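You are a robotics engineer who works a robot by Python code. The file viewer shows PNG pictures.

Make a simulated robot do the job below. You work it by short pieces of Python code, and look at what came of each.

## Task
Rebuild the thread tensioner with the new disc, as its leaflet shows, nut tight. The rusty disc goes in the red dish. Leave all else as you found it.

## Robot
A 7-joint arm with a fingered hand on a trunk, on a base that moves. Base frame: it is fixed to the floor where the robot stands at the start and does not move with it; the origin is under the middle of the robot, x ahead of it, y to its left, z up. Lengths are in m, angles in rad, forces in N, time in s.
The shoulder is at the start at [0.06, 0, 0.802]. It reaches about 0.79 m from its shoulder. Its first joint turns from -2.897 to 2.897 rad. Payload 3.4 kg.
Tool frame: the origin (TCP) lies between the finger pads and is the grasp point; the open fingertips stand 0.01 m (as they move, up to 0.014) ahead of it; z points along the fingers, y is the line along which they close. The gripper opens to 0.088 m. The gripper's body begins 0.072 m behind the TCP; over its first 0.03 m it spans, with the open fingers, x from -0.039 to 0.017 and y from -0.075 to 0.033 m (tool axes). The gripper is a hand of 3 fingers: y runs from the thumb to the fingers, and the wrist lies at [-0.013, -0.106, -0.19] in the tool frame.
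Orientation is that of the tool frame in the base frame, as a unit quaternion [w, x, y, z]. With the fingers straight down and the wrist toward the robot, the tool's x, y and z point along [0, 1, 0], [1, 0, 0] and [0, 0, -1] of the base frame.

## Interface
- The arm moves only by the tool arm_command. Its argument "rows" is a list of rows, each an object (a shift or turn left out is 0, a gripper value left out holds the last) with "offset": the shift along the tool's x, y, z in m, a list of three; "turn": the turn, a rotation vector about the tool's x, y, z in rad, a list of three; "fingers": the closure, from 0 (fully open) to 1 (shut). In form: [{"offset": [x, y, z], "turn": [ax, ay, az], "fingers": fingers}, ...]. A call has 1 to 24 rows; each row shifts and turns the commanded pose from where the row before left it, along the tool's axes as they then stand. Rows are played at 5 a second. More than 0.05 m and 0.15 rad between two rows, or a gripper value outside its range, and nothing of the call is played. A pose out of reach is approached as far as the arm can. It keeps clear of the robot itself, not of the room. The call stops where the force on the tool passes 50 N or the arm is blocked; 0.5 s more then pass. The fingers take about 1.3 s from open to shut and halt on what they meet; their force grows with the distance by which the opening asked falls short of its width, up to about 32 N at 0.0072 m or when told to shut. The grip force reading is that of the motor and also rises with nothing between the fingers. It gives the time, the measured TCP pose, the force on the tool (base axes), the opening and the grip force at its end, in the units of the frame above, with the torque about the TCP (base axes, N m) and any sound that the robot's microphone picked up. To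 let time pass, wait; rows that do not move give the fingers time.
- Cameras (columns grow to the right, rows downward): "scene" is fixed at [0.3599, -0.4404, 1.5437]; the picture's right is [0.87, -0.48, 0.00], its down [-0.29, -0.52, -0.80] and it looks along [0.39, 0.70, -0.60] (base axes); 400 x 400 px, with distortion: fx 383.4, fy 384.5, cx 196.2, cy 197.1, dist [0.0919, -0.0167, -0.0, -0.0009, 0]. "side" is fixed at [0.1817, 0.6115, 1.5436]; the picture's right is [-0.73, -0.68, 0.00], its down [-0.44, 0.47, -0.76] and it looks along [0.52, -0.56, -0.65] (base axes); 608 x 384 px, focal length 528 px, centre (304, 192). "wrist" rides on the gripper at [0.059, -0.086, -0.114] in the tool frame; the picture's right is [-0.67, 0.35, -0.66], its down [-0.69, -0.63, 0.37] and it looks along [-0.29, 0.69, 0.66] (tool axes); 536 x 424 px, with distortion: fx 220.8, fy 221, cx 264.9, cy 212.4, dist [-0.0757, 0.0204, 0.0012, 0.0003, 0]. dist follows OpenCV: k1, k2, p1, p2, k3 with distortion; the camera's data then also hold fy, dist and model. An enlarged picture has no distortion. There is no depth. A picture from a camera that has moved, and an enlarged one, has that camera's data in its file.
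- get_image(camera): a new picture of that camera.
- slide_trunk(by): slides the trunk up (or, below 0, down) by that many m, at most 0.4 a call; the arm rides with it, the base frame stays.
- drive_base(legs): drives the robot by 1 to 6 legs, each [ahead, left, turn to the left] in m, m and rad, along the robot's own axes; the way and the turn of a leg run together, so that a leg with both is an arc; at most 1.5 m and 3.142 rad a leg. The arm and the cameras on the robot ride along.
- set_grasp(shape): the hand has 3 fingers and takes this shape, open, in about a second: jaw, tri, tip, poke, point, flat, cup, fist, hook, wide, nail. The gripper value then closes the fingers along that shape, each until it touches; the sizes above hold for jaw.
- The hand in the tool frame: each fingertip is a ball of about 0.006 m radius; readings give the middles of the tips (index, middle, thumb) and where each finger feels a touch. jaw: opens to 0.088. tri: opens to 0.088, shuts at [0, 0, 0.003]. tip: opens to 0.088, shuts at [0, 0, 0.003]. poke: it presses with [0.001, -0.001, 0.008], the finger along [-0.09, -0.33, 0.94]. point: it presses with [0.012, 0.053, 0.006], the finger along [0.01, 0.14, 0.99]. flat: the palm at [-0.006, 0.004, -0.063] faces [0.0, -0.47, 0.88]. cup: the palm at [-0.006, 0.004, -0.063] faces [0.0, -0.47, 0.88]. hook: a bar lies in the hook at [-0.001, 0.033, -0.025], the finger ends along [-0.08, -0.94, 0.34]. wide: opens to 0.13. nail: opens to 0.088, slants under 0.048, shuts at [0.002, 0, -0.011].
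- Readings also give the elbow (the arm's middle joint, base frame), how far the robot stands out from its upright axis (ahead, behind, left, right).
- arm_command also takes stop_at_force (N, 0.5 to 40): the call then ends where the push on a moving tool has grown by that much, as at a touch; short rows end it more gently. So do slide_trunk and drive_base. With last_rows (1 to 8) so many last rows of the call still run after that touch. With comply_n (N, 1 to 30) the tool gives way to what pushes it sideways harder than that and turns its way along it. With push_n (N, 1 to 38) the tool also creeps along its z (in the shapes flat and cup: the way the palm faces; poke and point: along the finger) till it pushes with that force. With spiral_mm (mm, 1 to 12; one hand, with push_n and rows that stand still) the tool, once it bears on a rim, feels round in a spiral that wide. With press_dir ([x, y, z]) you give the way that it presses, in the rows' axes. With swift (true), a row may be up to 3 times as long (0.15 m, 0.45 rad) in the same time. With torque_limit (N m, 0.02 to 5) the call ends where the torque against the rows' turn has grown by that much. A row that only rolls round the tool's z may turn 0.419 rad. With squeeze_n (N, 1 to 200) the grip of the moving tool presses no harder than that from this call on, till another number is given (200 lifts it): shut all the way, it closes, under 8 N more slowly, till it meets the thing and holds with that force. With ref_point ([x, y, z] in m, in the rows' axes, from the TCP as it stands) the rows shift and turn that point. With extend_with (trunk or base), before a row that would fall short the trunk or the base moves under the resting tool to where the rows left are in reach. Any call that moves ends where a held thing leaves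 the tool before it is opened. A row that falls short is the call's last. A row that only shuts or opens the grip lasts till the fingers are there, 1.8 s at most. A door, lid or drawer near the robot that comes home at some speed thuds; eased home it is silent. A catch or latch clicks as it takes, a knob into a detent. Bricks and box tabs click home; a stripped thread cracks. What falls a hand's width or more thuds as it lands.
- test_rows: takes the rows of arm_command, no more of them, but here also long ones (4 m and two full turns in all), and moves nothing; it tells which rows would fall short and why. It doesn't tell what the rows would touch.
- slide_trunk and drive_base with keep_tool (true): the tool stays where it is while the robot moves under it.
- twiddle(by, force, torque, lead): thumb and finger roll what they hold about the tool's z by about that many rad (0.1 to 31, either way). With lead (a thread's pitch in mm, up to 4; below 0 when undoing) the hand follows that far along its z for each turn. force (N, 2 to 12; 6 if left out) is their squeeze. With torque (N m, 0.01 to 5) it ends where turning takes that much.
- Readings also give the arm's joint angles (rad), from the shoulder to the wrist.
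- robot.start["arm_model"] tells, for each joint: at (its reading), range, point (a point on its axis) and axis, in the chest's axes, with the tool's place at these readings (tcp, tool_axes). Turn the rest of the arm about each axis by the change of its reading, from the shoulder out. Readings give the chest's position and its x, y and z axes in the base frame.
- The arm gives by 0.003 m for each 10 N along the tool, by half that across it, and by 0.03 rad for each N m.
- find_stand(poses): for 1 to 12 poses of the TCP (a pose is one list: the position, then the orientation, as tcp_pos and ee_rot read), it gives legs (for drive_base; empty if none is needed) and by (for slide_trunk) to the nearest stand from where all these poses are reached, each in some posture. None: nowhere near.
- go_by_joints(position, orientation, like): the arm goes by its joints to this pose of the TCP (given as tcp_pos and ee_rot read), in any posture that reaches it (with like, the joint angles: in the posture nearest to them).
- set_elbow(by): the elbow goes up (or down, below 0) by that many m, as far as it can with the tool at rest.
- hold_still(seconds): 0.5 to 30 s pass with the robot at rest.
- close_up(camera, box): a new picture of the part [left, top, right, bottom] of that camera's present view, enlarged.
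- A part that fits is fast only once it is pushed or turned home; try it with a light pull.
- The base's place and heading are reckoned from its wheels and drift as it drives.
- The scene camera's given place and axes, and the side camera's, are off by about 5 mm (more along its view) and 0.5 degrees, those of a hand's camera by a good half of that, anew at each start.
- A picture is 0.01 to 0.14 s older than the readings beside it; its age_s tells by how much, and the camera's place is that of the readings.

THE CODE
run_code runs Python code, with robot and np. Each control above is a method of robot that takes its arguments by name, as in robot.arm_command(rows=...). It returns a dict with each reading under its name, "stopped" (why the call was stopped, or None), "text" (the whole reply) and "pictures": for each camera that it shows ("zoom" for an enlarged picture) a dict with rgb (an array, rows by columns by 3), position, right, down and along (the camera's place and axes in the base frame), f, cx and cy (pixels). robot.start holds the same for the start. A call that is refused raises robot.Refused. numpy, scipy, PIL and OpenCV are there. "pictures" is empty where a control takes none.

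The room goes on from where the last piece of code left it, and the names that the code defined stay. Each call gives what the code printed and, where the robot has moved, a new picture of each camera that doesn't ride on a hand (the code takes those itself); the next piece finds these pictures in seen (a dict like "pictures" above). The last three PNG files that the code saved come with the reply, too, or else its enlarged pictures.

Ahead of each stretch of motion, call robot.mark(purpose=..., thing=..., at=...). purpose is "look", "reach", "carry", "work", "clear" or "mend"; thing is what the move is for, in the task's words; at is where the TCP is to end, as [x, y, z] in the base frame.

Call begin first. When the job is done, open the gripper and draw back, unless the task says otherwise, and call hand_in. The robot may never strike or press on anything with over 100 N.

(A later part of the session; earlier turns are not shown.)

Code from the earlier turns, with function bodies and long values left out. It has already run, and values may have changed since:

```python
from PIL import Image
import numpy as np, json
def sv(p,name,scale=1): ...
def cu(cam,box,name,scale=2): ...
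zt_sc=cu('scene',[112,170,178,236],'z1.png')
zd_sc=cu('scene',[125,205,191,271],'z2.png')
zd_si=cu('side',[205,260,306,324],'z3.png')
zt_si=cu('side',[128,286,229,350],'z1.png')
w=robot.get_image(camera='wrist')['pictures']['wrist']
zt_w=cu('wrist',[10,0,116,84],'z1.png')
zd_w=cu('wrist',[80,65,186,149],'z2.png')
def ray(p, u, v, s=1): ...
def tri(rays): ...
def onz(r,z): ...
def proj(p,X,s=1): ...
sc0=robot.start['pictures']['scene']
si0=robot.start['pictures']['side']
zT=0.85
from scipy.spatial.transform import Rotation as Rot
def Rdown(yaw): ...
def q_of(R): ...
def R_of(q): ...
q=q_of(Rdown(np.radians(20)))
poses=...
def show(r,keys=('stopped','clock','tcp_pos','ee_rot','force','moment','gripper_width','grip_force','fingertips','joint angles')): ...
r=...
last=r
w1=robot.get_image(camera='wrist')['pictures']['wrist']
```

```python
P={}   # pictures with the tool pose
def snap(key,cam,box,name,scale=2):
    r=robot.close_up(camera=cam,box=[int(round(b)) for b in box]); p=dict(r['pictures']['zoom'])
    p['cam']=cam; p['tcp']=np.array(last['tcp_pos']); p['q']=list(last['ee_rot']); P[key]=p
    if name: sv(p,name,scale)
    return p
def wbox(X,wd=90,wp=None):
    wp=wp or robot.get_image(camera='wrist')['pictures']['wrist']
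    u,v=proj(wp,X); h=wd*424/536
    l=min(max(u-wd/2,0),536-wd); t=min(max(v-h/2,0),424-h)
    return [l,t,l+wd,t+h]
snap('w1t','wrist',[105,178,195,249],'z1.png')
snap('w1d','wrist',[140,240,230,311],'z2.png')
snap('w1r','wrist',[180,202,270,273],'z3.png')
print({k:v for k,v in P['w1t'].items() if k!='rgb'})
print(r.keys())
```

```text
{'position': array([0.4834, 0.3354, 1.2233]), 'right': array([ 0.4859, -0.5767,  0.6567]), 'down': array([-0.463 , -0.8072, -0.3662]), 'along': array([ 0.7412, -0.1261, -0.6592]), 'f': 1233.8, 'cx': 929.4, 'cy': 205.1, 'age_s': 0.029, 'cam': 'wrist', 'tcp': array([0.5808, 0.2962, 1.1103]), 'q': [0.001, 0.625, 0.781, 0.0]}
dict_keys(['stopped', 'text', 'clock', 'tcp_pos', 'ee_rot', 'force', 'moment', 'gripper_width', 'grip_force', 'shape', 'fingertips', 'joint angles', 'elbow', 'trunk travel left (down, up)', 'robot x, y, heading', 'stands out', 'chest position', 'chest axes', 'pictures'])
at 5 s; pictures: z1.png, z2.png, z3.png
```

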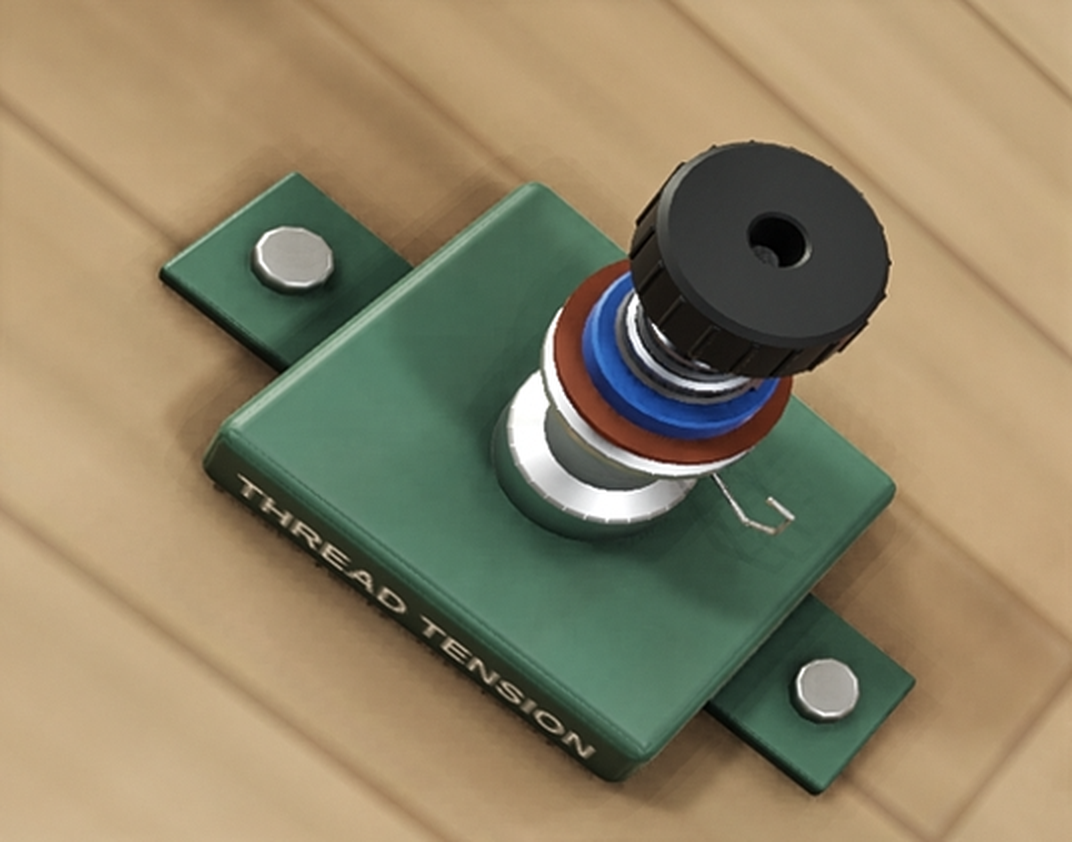

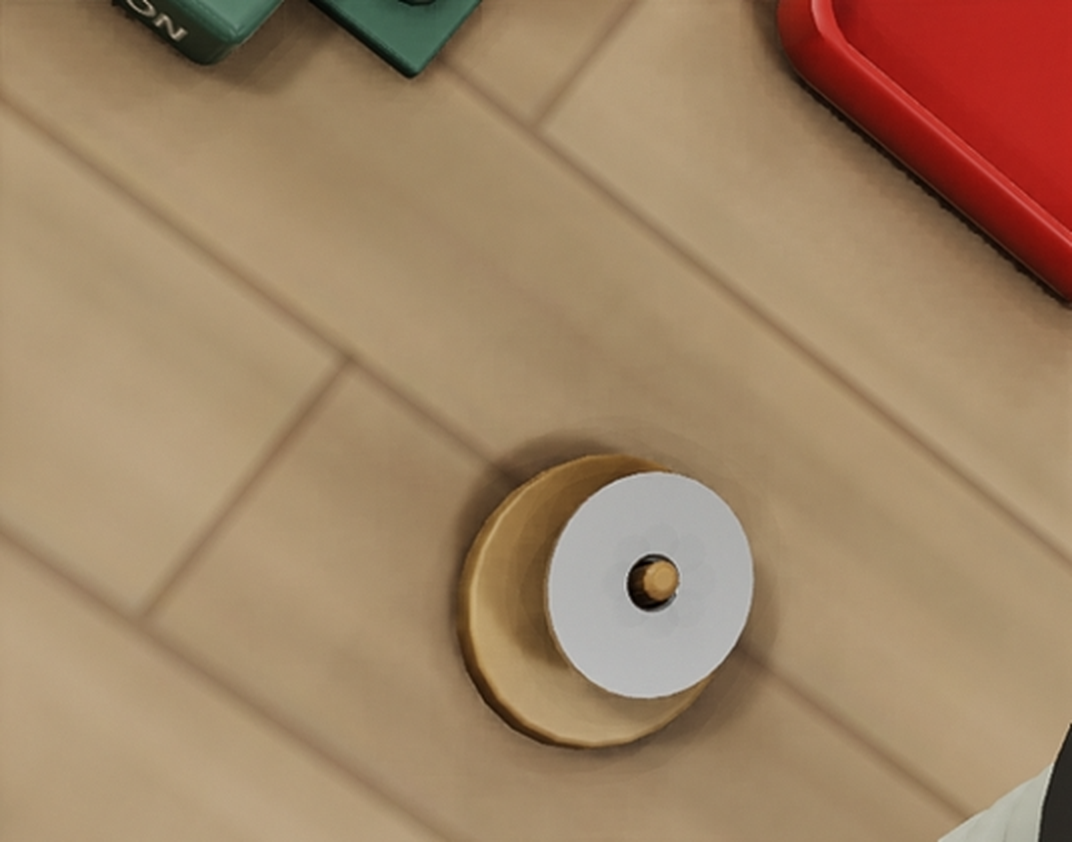

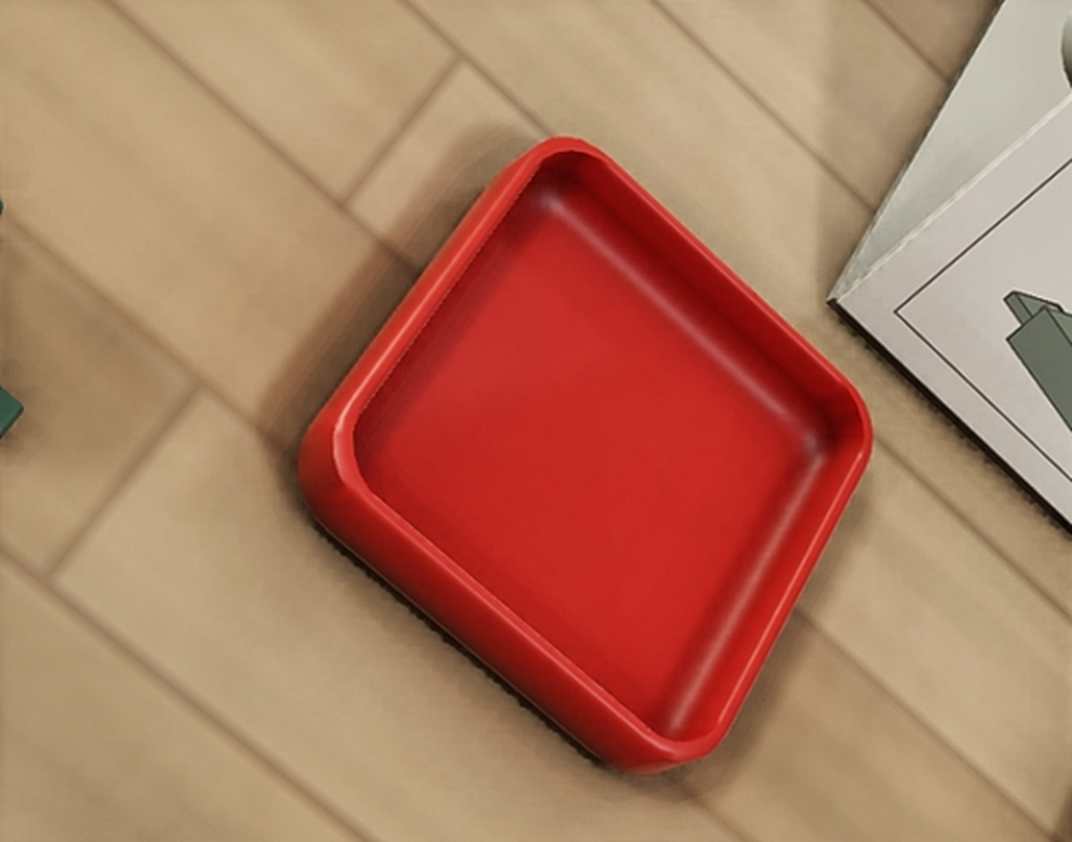

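```python
YAW=np.radians(22)
CMD={'p':np.array(last['tcp_pos']),'R':R_of(last['ee_rot'])}
def sync():
    CMD['p']=np.array(last['tcp_pos']); CMD['R']=R_of(last['ee_rot'])
def brief(r):
    print('t',r['clock'],'stop',r['stopped'],'tcp',r['tcp_pos'],'q',r['ee_rot'],'F',r['force'],'M',r['moment'],'w',r['gripper_width'],'g',r['grip_force'])
    ex=[l for l in r['text'].split('\n') if not l.startswith(('clock','tcp_pos','ee_rot','force:','moment','gripper_width','grip_force','shape','joint angles','elbow','trunk travel','robot x','stands out','chest'))]
    print('   ',' | '.join(ex))
def rows_from(pts,Rs,fs,p0,R0):
    rows=[];p,R=p0,R0
    for pn,Rn,f in zip(pts,Rs,fs):
        row={'offset':[float(x) for x in R.T@(pn-p)],'turn':[float(x) for x in Rot.from_matrix(R.T@Rn).as_rotvec()]}
        if f is not None: row['fingers']=float(f)
        rows.append(row);p,R=pn,Rn
    return rows
def path(wps,n,ease=True,smooth=0.0):
    # polyline through wps (first = start), corners rounded, n eased steps
    W=np.array(wps,float)
    if smooth>0 and len(W)>2:
        out=[W[0]]
        for i in range(1,len(W)-1):
            a,b,c=W[i-1],W[i],W[i+1]
            ra=min(smooth,0.5*np.linalg.norm(a-b)); rc=min(smooth,0.5*np.linalg.norm(c-b))
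            A=b+(a-b)/np.linalg.norm(a-b)*ra; C=b+(c-b)/np.linalg.norm(c-b)*rc
            for t in np.linspace(0,1,9): out.append((1-t)**2*A+2*t*(1-t)*b+t*t*C)
        out.append(W[-1]); W=np.array(out)
    s=np.r_[0,np.cumsum(np.linalg.norm(np.diff(W,axis=0),axis=1))]
    t=np.arange(1,n+1)/n
    e=(0.5*t+0.5*(0.5-0.5*np.cos(np.pi*t))) if ease else t
    return [np.array([np.interp(x*s[-1],s,W[:,k]) for k in range(3)]) for x in e],e
def go(wps,n,yaw=None,R=None,f=None,f0=None,smooth=0.02,ease=True,still=0,**kw):
    global last
    if np.ndim(wps[0])==0: wps=[wps]
    p0,R0=CMD['p'],CMD['R']
    R1=R if R is not None else (Rdown(yaw) if yaw is not None else R0)
    pts,e=path([p0]+[np.array(w_,float) for w_ in wps],n,ease,smooth)
    rv=Rot.from_matrix(R0.T@R1).as_rotvec()
    Rs=[R0@Rot.from_rotvec(rv*x).as_matrix() for x in e]
    fs=[None]*n if f is None else ([f]*n if f0 is None else [f0+(f-f0)*x for x in e])
    rows=rows_from(pts,Rs,fs,p0,R0)+[{} for _ in range(still)]
    rows=[r_ if r_ else {'offset':[0,0,0]} for r_ in rows]
    r=robot.arm_command(rows=rows,**kw); last=r
    CMD['p'],CMD['R']=pts[-1],R1
    if r['stopped'] or 'push_n' in kw or 'comply_n' in kw: sync()
    brief(r); return r
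robot.mark(purpose='reach',thing='nut of the thread tensioner',at=[0.648,0.391,0.975])
last=robot.set_grasp(shape='tip'); brief(last)
r=go([[0.64,0.38,1.02],[0.648,0.391,0.975]],8,yaw=YAW,f=0.3,smooth=0.04)
w2=robot.get_image(camera='wrist')['pictures']['wrist']; sv(w2,'z1.png',2)
snap('w2t','wrist',wbox([0.648,0.391,0.905],130,w2),'z2.png')
```

```text
t 5.8 stop None tcp [0.5808, 0.2961, 1.1107] q [0.001, 0.625, 0.781, 0.0] F [-0.6, -0.7, 0.0] M [-0.02, 0.01, -0.04] w 0.0863 g 0.1
    fingertips: [[-0.0002, 0.0481, 0.0018], [-0.0081, -0.0024, -0.0357], [0.0003, -0.0493, 0.0016]]
t 8.7 stop None tcp [0.6504, 0.3902, 0.9749] q [0.001, 0.559, 0.829, 0.002] F [0.6, 0.0, 0.5] M [0.0, 0.02, -0.04] w 0.0619 g 0.1
    fingertips: [[-0.0004, 0.0362, 0.0027], [-0.0078, -0.0028, -0.0402], [-0.0005, -0.0375, 0.0031]] | joints allow a turn about the tool's z of: [1.92, -1.92]
at 9 s; pictures: scene, side, z1.png, z2.png
```

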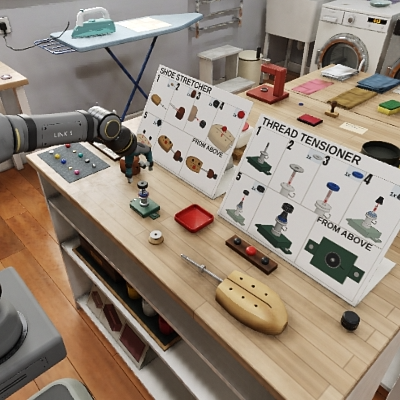

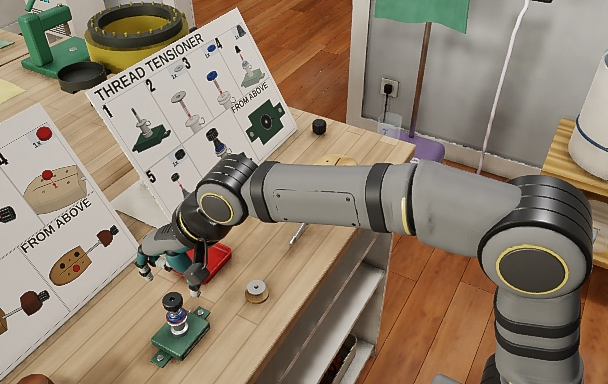

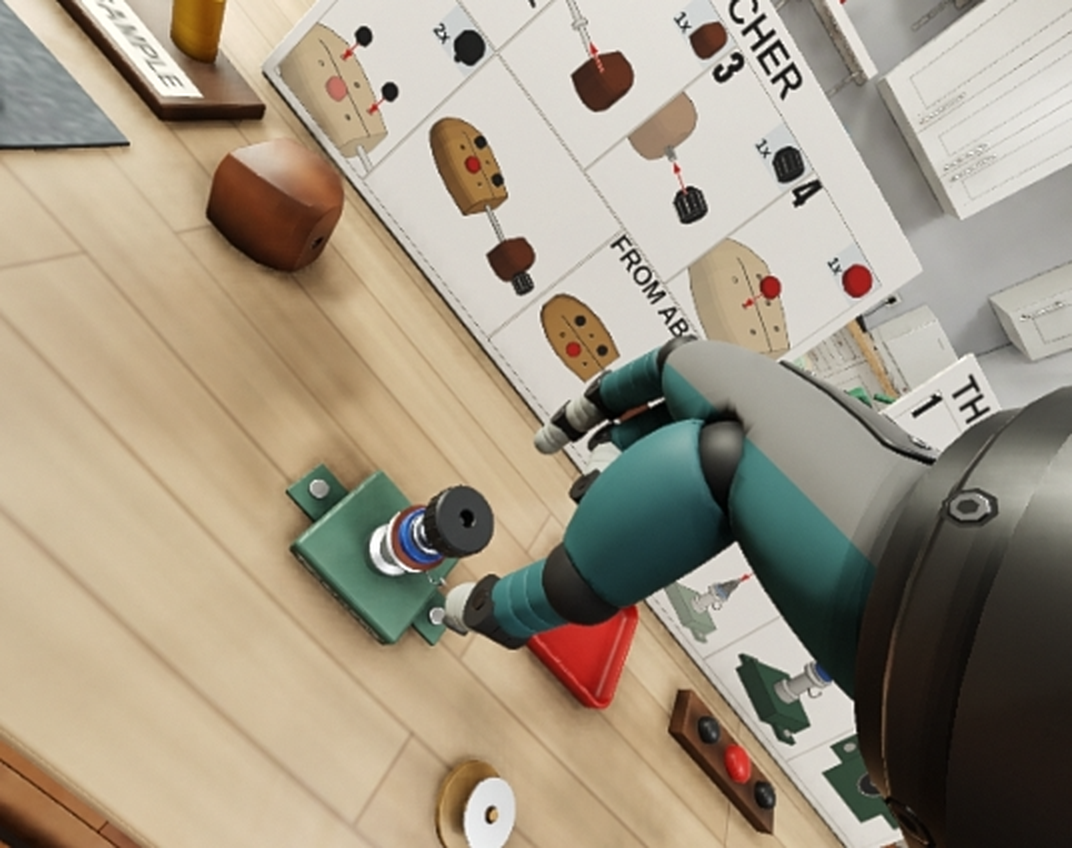

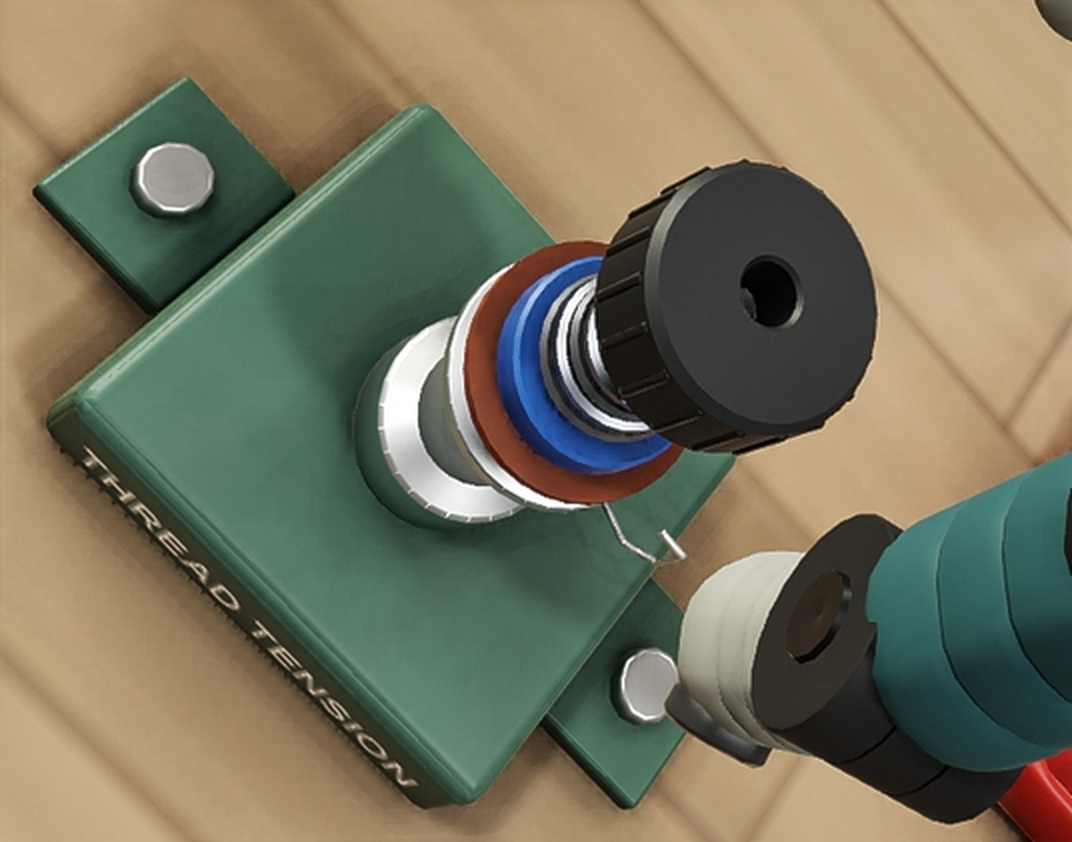

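```python
rr=robot.get_image(camera='wrist'); print(rr['text'], rr.keys(), rr['pictures']['wrist']['position'], P['w2t']['position'])
snap('w2d','wrist',[180,345,280,424],'z1.png')
snap('sc2','scene',[107,140,173,206],'z2.png',3)
snap('si2','side',[115,250,225,319],'z3.png')
snap('w2f','wrist',[200,205,340,316],None)
```

```text
taken dict_keys(['stopped', 'text', 'taken', 'pictures']) [0.5483 0.4128 1.0899] [0.5483 0.4128 1.0899]
at 9 s; pictures: z1.png, z2.png, z3.png
```

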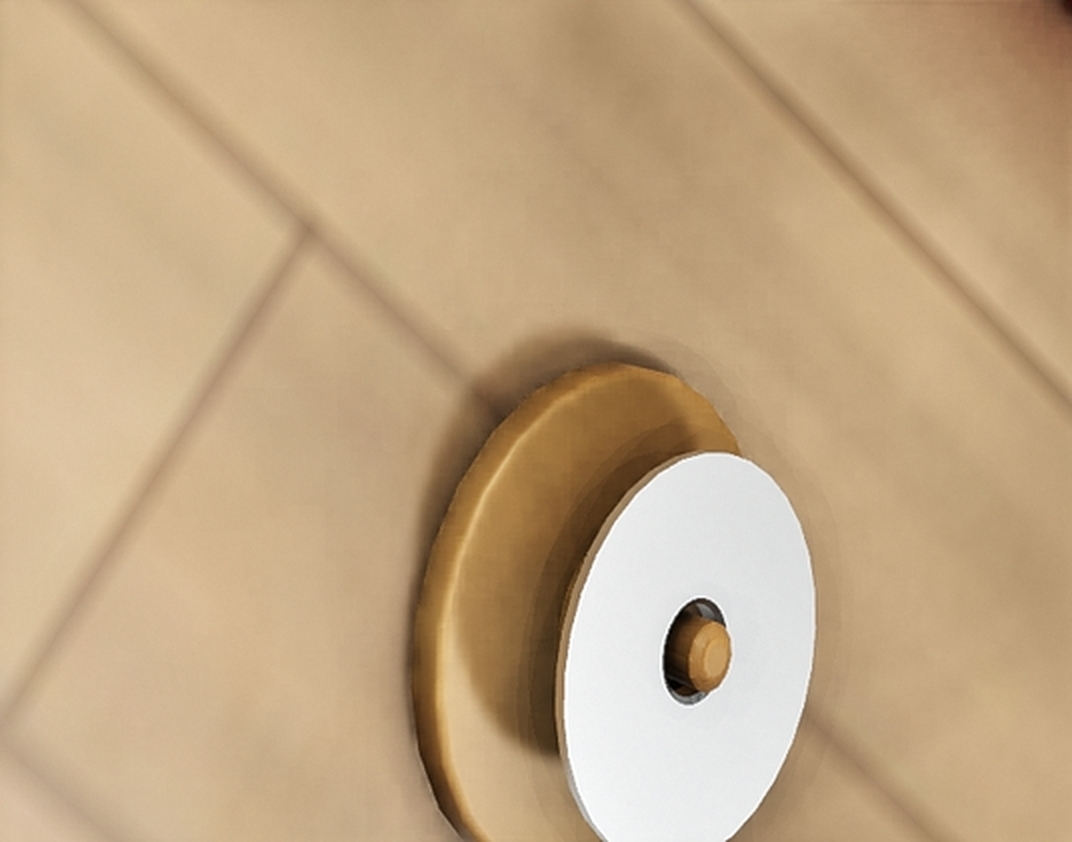

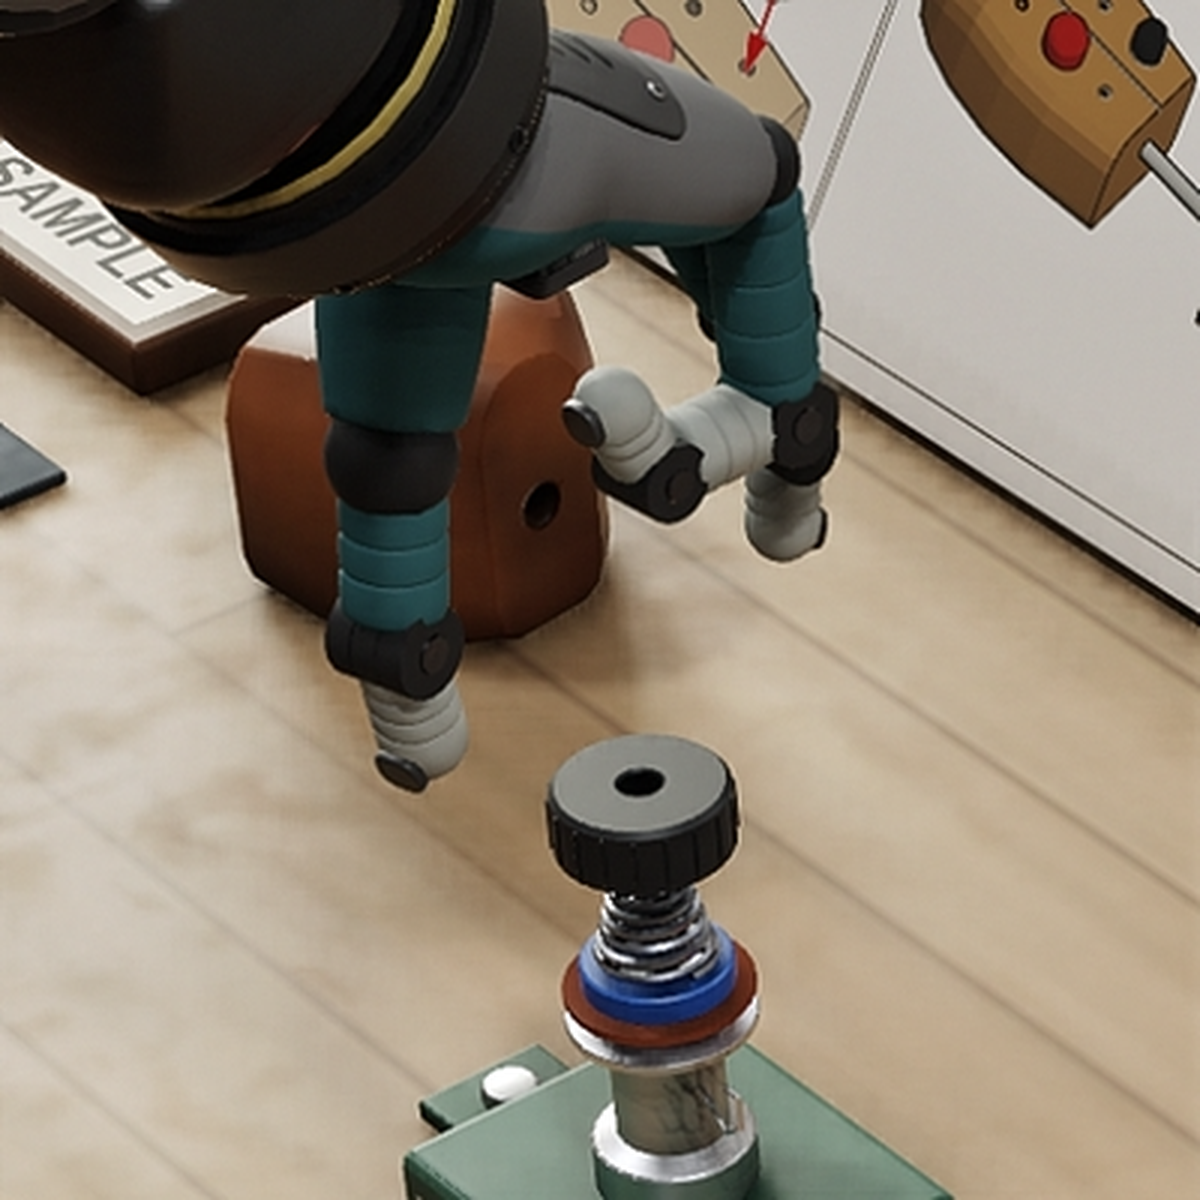

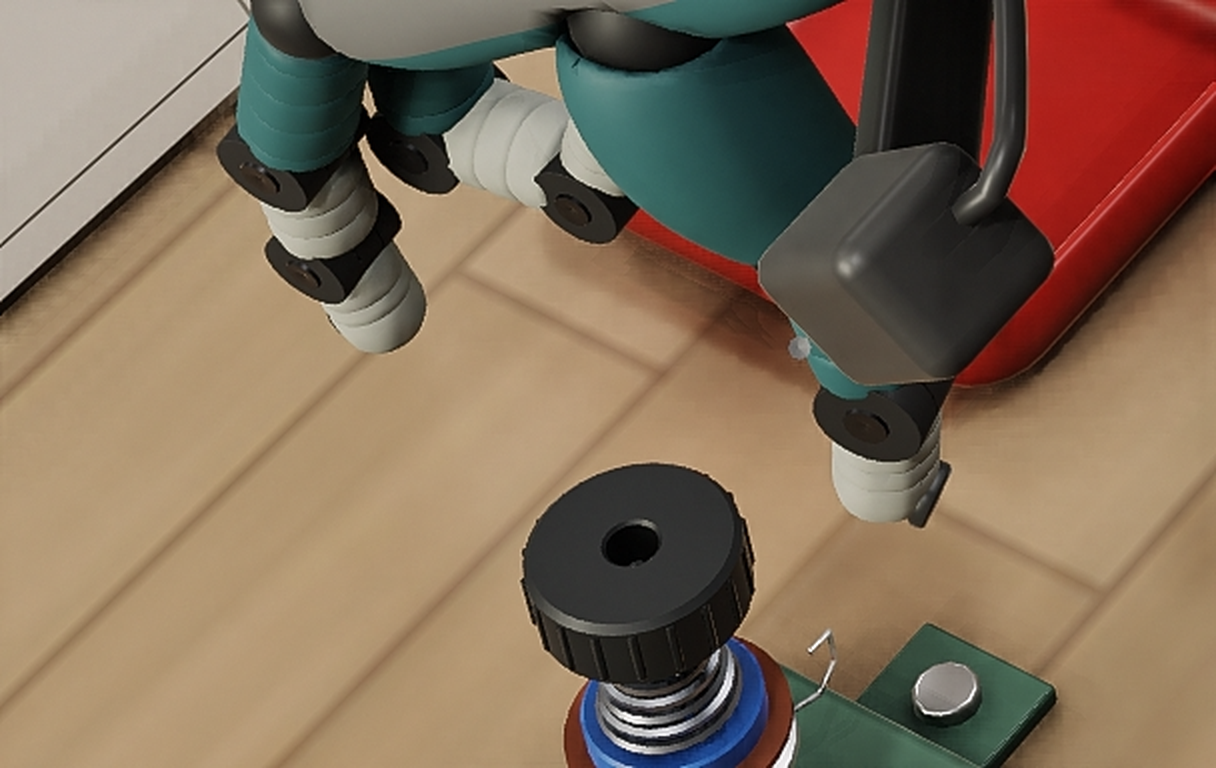

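```python
from scipy.optimize import least_squares
from PIL import ImageDraw
for k,p_,c in [('sc_t',zt_sc,'scene'),('sc_d',zd_sc,'scene'),('si_t',zt_si,'side'),('si_d',zd_si,'side'),('w0t',zt_w,'wrist'),('w0d',zd_w,'wrist')]:
    P[k]=dict(p_); P[k]['cam']=c
for k in P:
    P[k]['pose']=k[:2] if P[k]['cam']=='wrist' else None
OBS=[ # picture, point, u, v, scale
('sc_t','nut',366,157,2),('sc_t','sR',516,543,2),('sc_t','sL',280,357,2),
('si_t','nut',531,154,2),('si_t','sR',872,314,2),
('w0t','nut',558,68,2),('w0t','sR',836,757,2),('w0t','sL',238,316,2),
('sc_d','disc',371,355,2),('si_d','disc',618,324,2),('w0d','disc',401,499,2),('w0d','sR',145,117,2),
('sc_d','j1',424,210,2),('si_d','j1',116,521,2),('w0d','j1',283,268,2),
('sc_d','j2',265,297,2),('si_d','j2',381,652,2),('w0d','j2',122,365,2),
('w1t','nut',779,239,2),('w1t','sR',827,688,2),('w1t','sL',294,257,2),
('w1d','disc',653,582,2),('w1d','j1',537,127,2),('w1d','j2',349,359,2),('w1r','j1',48,579,2),
('w2t','nut',771,291,2),('w2t','sL',175,177,2),('w2d','disc',695,651,2),('w2d','j2',308,229,2),
('sc2','nut',639,781,3),('si2','nut',631,542,2),('si2','sR',946,689,2),
('w1r','j3',196,387,2),('w0d','j3',405,190,2),('sc_d','j3',555,135,2),('si2','j3',1103,590,2),('si_t','j3',1041,209,2),
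('w1r','lf',829,301,2),('w0d','lf',984,291,2),
]
R2=R_of(last['ee_rot']); T2=np.array(last['tcp_pos']); ft=np.array(last['fingertips'])
FIX=[('sc2',T2+R2@ft[0],781,524,3),('sc2',T2+R2@ft[2],430,745,3),('sc2',T2+R2@ft[1],613,403,3),('si2',T2+R2@ft[0],381,308,2),('si2',T2+R2@ft[2],878,477,2)]
def overlay(p,name,pts=(),circles=(),s=2,spheres=()):
    im=Image.fromarray(p['rgb']); im=im.resize((im.width*s,im.height*s),Image.LANCZOS); d=ImageDraw.Draw(im)
    for X in pts:
        u,v=proj(p,X,s); d.line([u-6,v,u+6,v],fill=(255,0,255)); d.line([u,v-6,u,v+6],fill=(255,0,255))
    for c,rad in circles:
        for t in np.linspace(0,2*np.pi,72,endpoint=False):
            u,v=proj(p,np.array(c)+rad*np.array([np.cos(t),np.sin(t),0]),s); d.ellipse([u-1,v-1,u+1,v+1],fill=(0,255,0))
    for c,rad in spheres:
        n=np.array(c)-p['position']; n/=np.linalg.norm(n); a=np.cross(n,[0,0,1.]); a/=np.linalg.norm(a); b=np.cross(n,a)
        for t in np.linspace(0,2*np.pi,48,endpoint=False):
            u,v=proj(p,np.array(c)+rad*(np.cos(t)*a+np.sin(t)*b),s); d.ellipse([u-1,v-1,u+1,v+1],fill=(255,0,0))
    im.save(name)
CAL={'wrist':np.zeros(6),'scene':np.zeros(6),'side':np.zeros(6),'pose':{}}
def corr(p,cal=None):
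    cal=cal or CAL
    M=np.array([p['right'],p['down'],p['along']]).T
    U,_,Vt=np.linalg.svd(M); M=U@Vt
    d=cal[p['cam']]; pos=p['position']+M@d[:3]; M=M@Rot.from_rotvec(d[3:]).as_matrix()
    e=cal['pose'].get(p.get('pose'))
    if e is not None:
        pos=pos+e[:3]; M=Rot.from_rotvec(e[3:]).as_matrix()@M
    q=dict(p); q.update(position=pos,right=M[:,0],down=M[:,1],along=M[:,2]); return q
def bundle():
    names=sorted({o[1] for o in OBS}); poses=sorted({P[o[0]]['pose'] for o in OBS if P[o[0]].get('pose')})
    X0=[tri([ray(P[o[0]],*o[2:]) for o in OBS if o[1]==n])[0] for n in names]
    def unpack(x):
        cal={'wrist':x[0:6],'scene':x[6:12],'side':x[12:18],'pose':{k:x[18+6*i:24+6*i] for i,k in enumerate(poses)}}
        return cal,dict(zip(names,x[18+6*len(poses):].reshape(-1,3)))
    def res(x):
        cal,X=unpack(x); C={k:corr(P[k],cal) for k in {o[0] for o in OBS}|{o[0] for o in FIX}}; r=[]
        for k,n,u,v,s in OBS: r+=list((proj(C[k],X[n],s)-[u,v])/(3.0 if n[0] in 'jl' else 1.5))
        for k,Xf,u,v,s in FIX: r+=list((proj(C[k],Xf,s)-[u,v])/4.0)
        r+=list(cal['wrist']/([0.003]*3+[0.005]*3))
        for c in('scene','side'): r+=list(cal[c]/([0.008]*3+[0.012]*3))
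        for k in poses: r+=list(cal['pose'][k]/([0.006,0.006,0.001,0.002,0.002,0.01] if k=='w0' else [0.0003]*3+[0.001]*3))
        js=[X[n][2] for n in names if n[0]=='j']; r+=list((np.array(js)-np.mean(js))/0.0003)
        r.append((X['sL'][2]-X['sR'][2])/0.0002)
        r+=list(((X['sL']+X['sR'])/2-X['nut'])[:2]/0.0005)
        return np.array(r)
    x0=np.r_[np.zeros(18+6*len(poses)),np.ravel(X0)]
    s=least_squares(res,x0,x_scale=0.001,loss='soft_l1'); cal,X=unpack(s.x)
    cov=np.linalg.inv(s.jac.T@s.jac); sd=np.sqrt(np.diag(cov))[18+6*len(poses):].reshape(-1,3)
    CAL.update(cal); rr=res(s.x)
    for n,e in zip(names,sd): print(n,X[n],'+-',e*1000)
    print({k:v for k,v in cal.items()}); print('cost',s.cost,'worst',[(OBS[i][:2],round(float(np.hypot(*rr[2*i:2*i+2])),1)) for i in np.argsort([-np.hypot(*rr[2*i:2*i+2]) for i in range(len(OBS))])[:5]], 'fix',rr[2*len(OBS):2*len(OBS)+2*len(FIX)])
    return X
X=bundle()
tips=[(T2+R2@f,0.0065) for f in ft]
overlay(corr(P['w2f']),'z1.png',spheres=tips,pts=[X['nut']])
overlay(corr(P['sc2']),'z2.png',spheres=tips,pts=[X['nut']],s=3)
overlay(corr(P['si2']),'z3.png',spheres=tips,pts=[X['nut']])
```

```text
disc [0.6276 0.258  0.8715] +- [0.8496 0.6602 0.865 ]
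j1 [0.6659 0.3173 0.851 ] +- [0.851  0.6191 0.9328]
j2 [0.6229 0.3075 0.8511] +- [0.7834 0.6219 0.9109]
j3 [0.7013 0.3241 0.851 ] +- [2.9456 3.1001 0.9743]
lf [0.8229 0.2662 0.8534] +- [1.9281 0.9921 1.7972]
nut [0.6531 0.3926 0.942 ] +- [0.4521 0.3986 0.5501]
sL [0.6426 0.4385 0.8572] +- [0.6146 0.5591 0.8101]
sR [0.6642 0.3467 0.8572] +- [0.6867 0.5304 0.8039]
{'wrist': array([-0.0009,  0.001 , -0.0009,  0.0014, -0.0033,  0.0047]), 'scene': array([-0.0048, -0.0093, -0.0014, -0.0104,  0.0059, -0.    ]), 'side': array([ 0.0046,  0.0008, -0.0031,  0.0095, -0.013 ,  0.0015]), 'pose': {'w0': array([ 0.0017,  0.0054, -0.0007,  0.0003,  0.0014,  0.002 ]), 'w1': array([ 0.0001,  0.0001,  0.0002,  0.0005, -0.0008,  0.0001]), 'w2': array([-0.0001, -0.0001, -0.0001, -0.0003,  0.0003, -0.0002])}}
cost 220.96351602667113 worst [(('si_t', 'j3'), 75.7), (('si2', 'j3'), 69.8), (('w1r', 'j3'), 7.6), (('w0d', 'j3'), 4.4), (('sc_d', 'j3'), 4.1)] fix [ 0.9479 -0.2455 -0.2519 -0.3078 -0.6615  0.8879 -0.2959  0.4571  0.2511
 -0.7135]
at 9 s; pictures: z1.png, z2.png, z3.png
```

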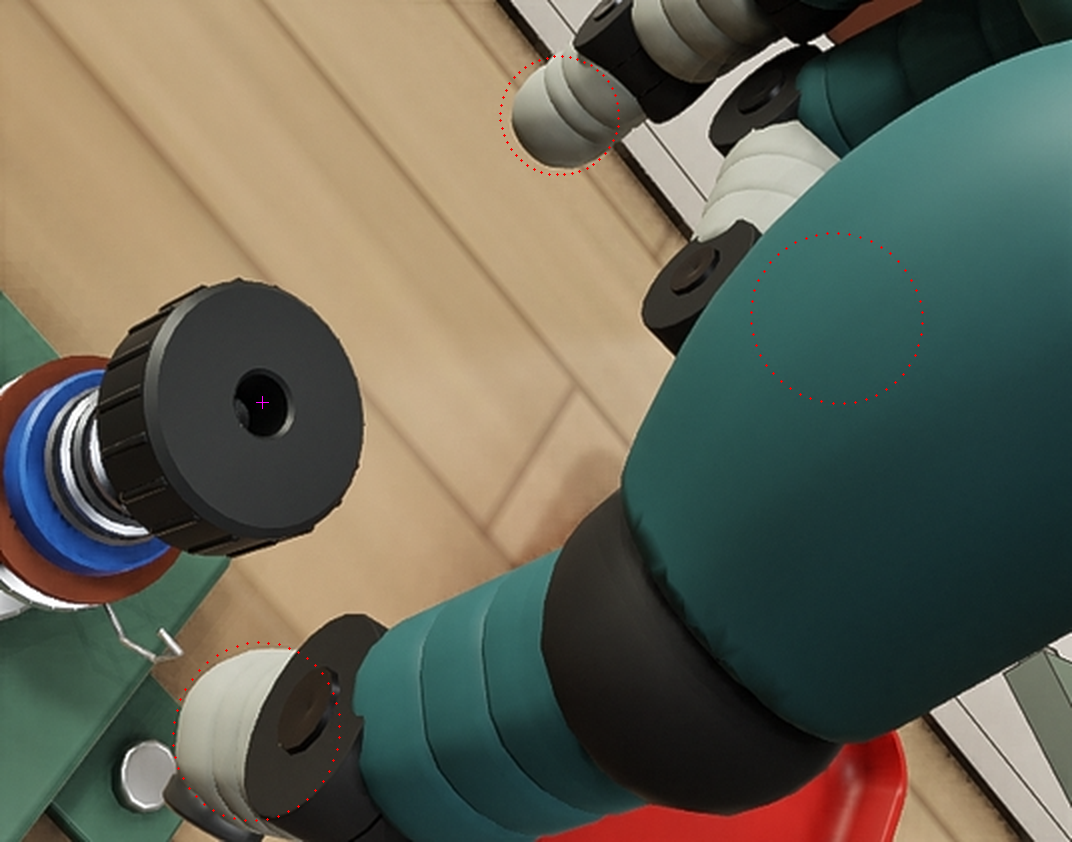

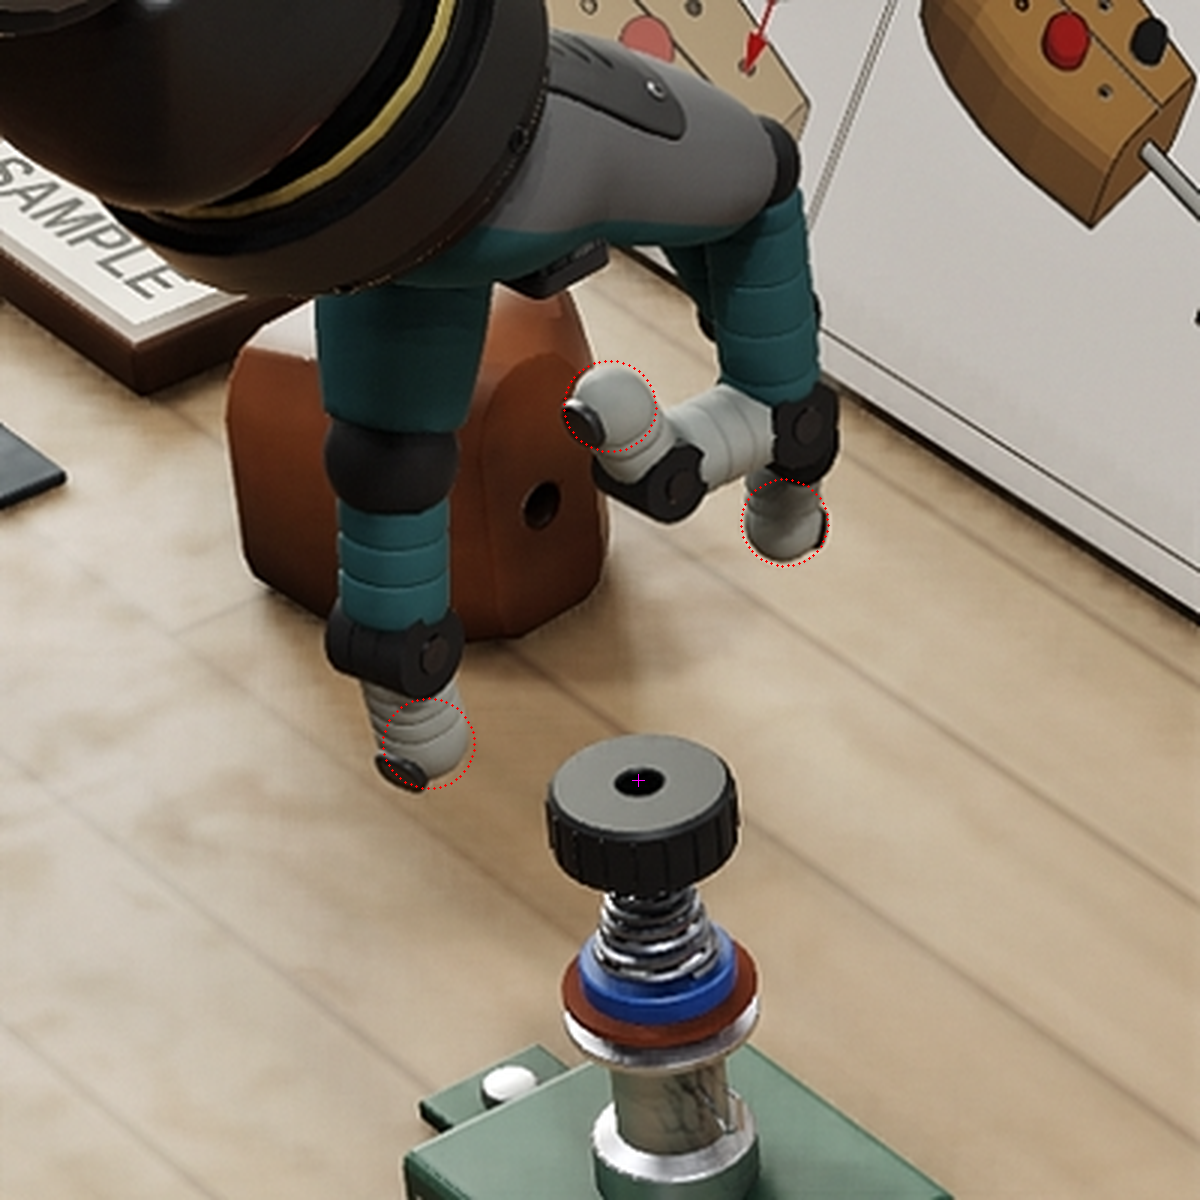

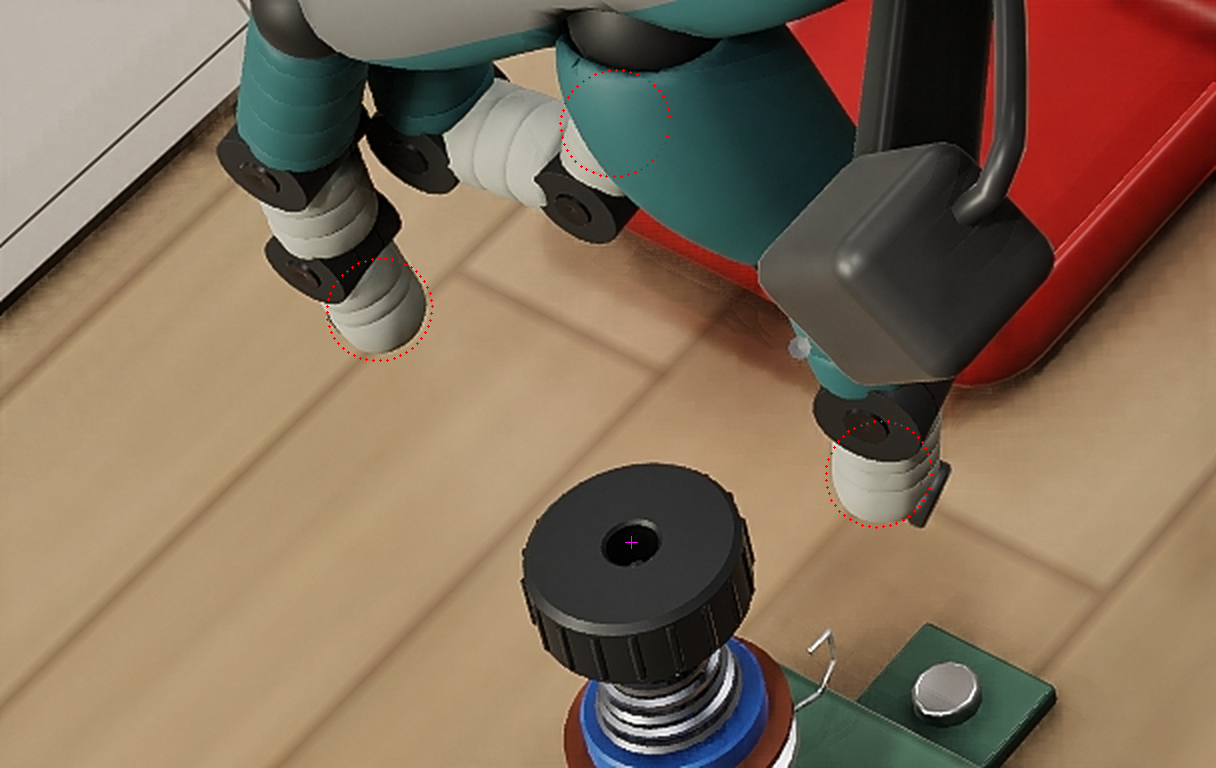

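```python
OBS=[(k,'j1' if (k in('si2','si_t') and n=='j3') else n,u,v,s) for k,n,u,v,s in OBS]
FIX+=[('w2f',T2+R2@ft[0],563,117,2),('w2f',T2+R2@ft[2],259,732,2)]
X=bundle()
AX=X['nut'][:2]
def fitcirc(obs,c0,r0,fixxy=True):
    # obs: (picture, u, v, scale) on a level circle
    def res(x):
        c=np.r_[c0[:2] if fixxy else x[2:4],x[0]]; out=[]
        for k,u,v,s in obs:
            q=onz(ray(corr(P[k]),u,v,s),c[2]); out.append(np.linalg.norm(q[:2]-c[:2])-x[1])
        return np.array(out)*1000
    s=least_squares(res,[c0[2],r0]+([] if fixxy else list(c0[:2])),x_scale=0.001)
    return s.x,np.round(s.fun,2)
c=np.r_[AX,0.91]
print('rusty top',fitcirc([('w0t',428,250,2),('w0t',677,355,2),('w0t',620,391,2),('w1t',554,350,2),('w1t',690,463,2),('w2t',464,365,2),('w2t',590,502,2),('w2t',590,241,2),('si_t',458,370,2)],c,0.016))
print('fixed disc',fitcirc([('w0t',428,275,2),('w0t',676,392,2),('w0t',625,416,2),('w1t',543,362,2),('w1t',680,473,2),('w2t',449,375,2),('si_t',580,477,2)],c,0.016))
print('blue top',fitcirc([('w0t',454,232,2),('w0t',655,322,2),('w0t',615,345,2),('w1t',596,335,2),('w2t',519,365,2),('si_t',560,405,2),('si_t',477,340,2)],c,0.013))
print('blue bot',fitcirc([('w0t',453,254,2),('w0t',610,365,2),('w1t',583,345,2),('w1t',690,439,2),('w2t',498,370,2),('w2t',600,473,2),('si_t',570,428,2)],c,0.013))
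print('nut bot',fitcirc([('w0t',427,60,2),('w0t',640,221,2),('w0t',679,195,2),('w2t',595,300,2),('w2t',730,453,2),('si_t',540,307,2),('w1t',775,376,2)],np.r_[AX,0.93],0.015))
print('nut top',fitcirc([('w2t',876,305,2),('w2t',660,285,2),('w2t',775,423,2),('w2t',760,164,2),('w0t',640,149,2),('si_t',510,241,2),('si_t',550,69,2)],np.r_[AX,0.942],0.015))
print('new disc',fitcirc([('w1d',549,590,2),('w1d',753,580,2),('w1d',660,472,2),('w1d',645,698,2),('w0d',303,475,2),('w0d',496,532,2),('w0d',355,432,2),('si_d',508,325,2),('si_d',728,320,2),('si_d',625,238,2),('sc_d',301,360,2),('sc_d',442,352,2)],X['disc'],0.016,False))
print('hole',fitcirc([('w1d',627,585,2),('w1d',653,554,2),('w1d',650,611,2),('si_d',589,325,2),('si_d',646,322,2),('si_d',615,346,2)],X['disc'],0.004))
```

```text
disc [0.628  0.2581 0.871 ] +- [0.7892 0.5308 0.8057]
j1 [0.6661 0.3173 0.8506] +- [0.7702 0.4679 0.8592]
j2 [0.6232 0.3076 0.8507] +- [0.729  0.4991 0.8498]
j3 [0.7048 0.3267 0.8506] +- [0.9225 0.5877 0.8847]
lf [0.8234 0.2664 0.8531] +- [1.9161 0.9037 1.7554]
nut [0.6532 0.3927 0.9419] +- [0.3954 0.2575 0.4884]
sL [0.6427 0.4386 0.857 ] +- [0.5618 0.4489 0.7618]
sR [0.6643 0.3467 0.857 ] +- [0.6437 0.3844 0.7511]
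{'wrist': array([-0.0011,  0.0012, -0.0006,  0.0026, -0.0033,  0.0044]), 'scene': array([-0.0045, -0.0086, -0.0028, -0.0096,  0.0058, -0.0019]), 'side': array([ 0.0003, -0.0012,  0.0004,  0.0065, -0.0094, -0.0013]), 'pose': {'w0': array([ 0.0015,  0.0051, -0.0006,  0.0003,  0.0012,  0.0018]), 'w1': array([ 0.0001,  0.0001,  0.0002,  0.0004, -0.0007,  0.0001]), 'w2': array([-0.0001, -0.0001, -0.0001, -0.0002,  0.0003, -0.0001])}}
cost 10.676446084410127 worst [(('w0d', 'j2'), 1.9), (('sc_t', 'sL'), 1.0), (('sc_d', 'j1'), 1.0), (('si_d', 'j2'), 0.8), (('si_d', 'j1'), 0.8)] fix [ 1.006  -0.1234 -0.1962 -0.4783 -0.4969  0.9188 -0.3434 -0.0287  1.058
 -0.6018 -0.3605 -0.2158 -0.0474 -0.1335]
rusty top (array([0.9032, 0.015 ]), array([-0.23,  0.21,  0.31, -0.23, -0.19, -0.09, -0.17,  0.3 ,  0.09]))
fixed disc (array([0.8984, 0.0148]), array([ 0.09,  0.35,  0.23, -0.04, -0.36, -0.32,  0.05]))
blue top (array([0.9086, 0.0117]), array([ 0.04,  0.41,  0.53, -0.43, -0.65, -0.09,  0.19]))
blue bot (array([0.9045, 0.0119]), array([ 0.07, -0.02, -0.17,  0.1 , -0.28,  0.08,  0.23]))
nut bot (array([0.9316, 0.0144]), array([ 0.21, -0.11, -0.12, -0.1 , -0.06,  0.4 , -0.24]))
nut top (array([0.942 , 0.0131]), array([ 0.11, -0.15,  0.09,  0.28,  0.08, -0.1 , -0.29]))
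new disc (array([0.8708, 0.015 , 0.6281, 0.2579]), array([-0.04, -0.16,  0.02, -0.05,  0.09,  0.09, -0.17,  0.06, -0.09,
        0.19,  0.1 , -0.05]))
hole (array([0.8711, 0.0038]), array([-0.  , -0.04, -0.06,  0.1 , -0.02,  0.02]))
at 9 s; pictures: none, as the robot has not moved
```

```python
sync()
robot.mark(purpose='reach',thing='nut',at=[0.6533,0.3930,0.9395])
r=go([[AX[0],AX[1]+0.0003,0.958],[AX[0],AX[1]+0.0003,0.9395]],4,yaw=YAW,f=0.55,f0=0.3,smooth=0.01,still=1)
def tipsw(r=None):
    r=r or last; R=R_of(r['ee_rot']); return [np.array(r['tcp_pos'])+R@np.array(f) for f in r['fingertips']]
def mid(r=None):
    t=tipsw(r); return (t[0]+t[2])/2
print('mid',mid())
WB=[205,205,315,292]
p=snap('w3','wrist',WB,None); p['pose']='w3'
overlay(corr(p),'z1.png',pts=[X['nut']],spheres=[(t,0.006) for t in tipsw()])
```

```text
t 10.0 stop None tcp [0.6521, 0.3945, 0.9384] q [0.001, 0.559, 0.829, -0.003] F [0.1, -0.1, 0.2] M [-0.02, 0.01, -0.03] w 0.0395 g 0.1
    fingertips: [[0.0, 0.0261, 0.0031], [-0.0078, -0.0028, -0.0402], [0.0003, -0.0266, 0.0034]] | joints allow a turn about the tool's z of: [2.094, -2.094]
mid [0.6518 0.3945 0.9352]
at 10 s; pictures: scene, side, z1.png
```

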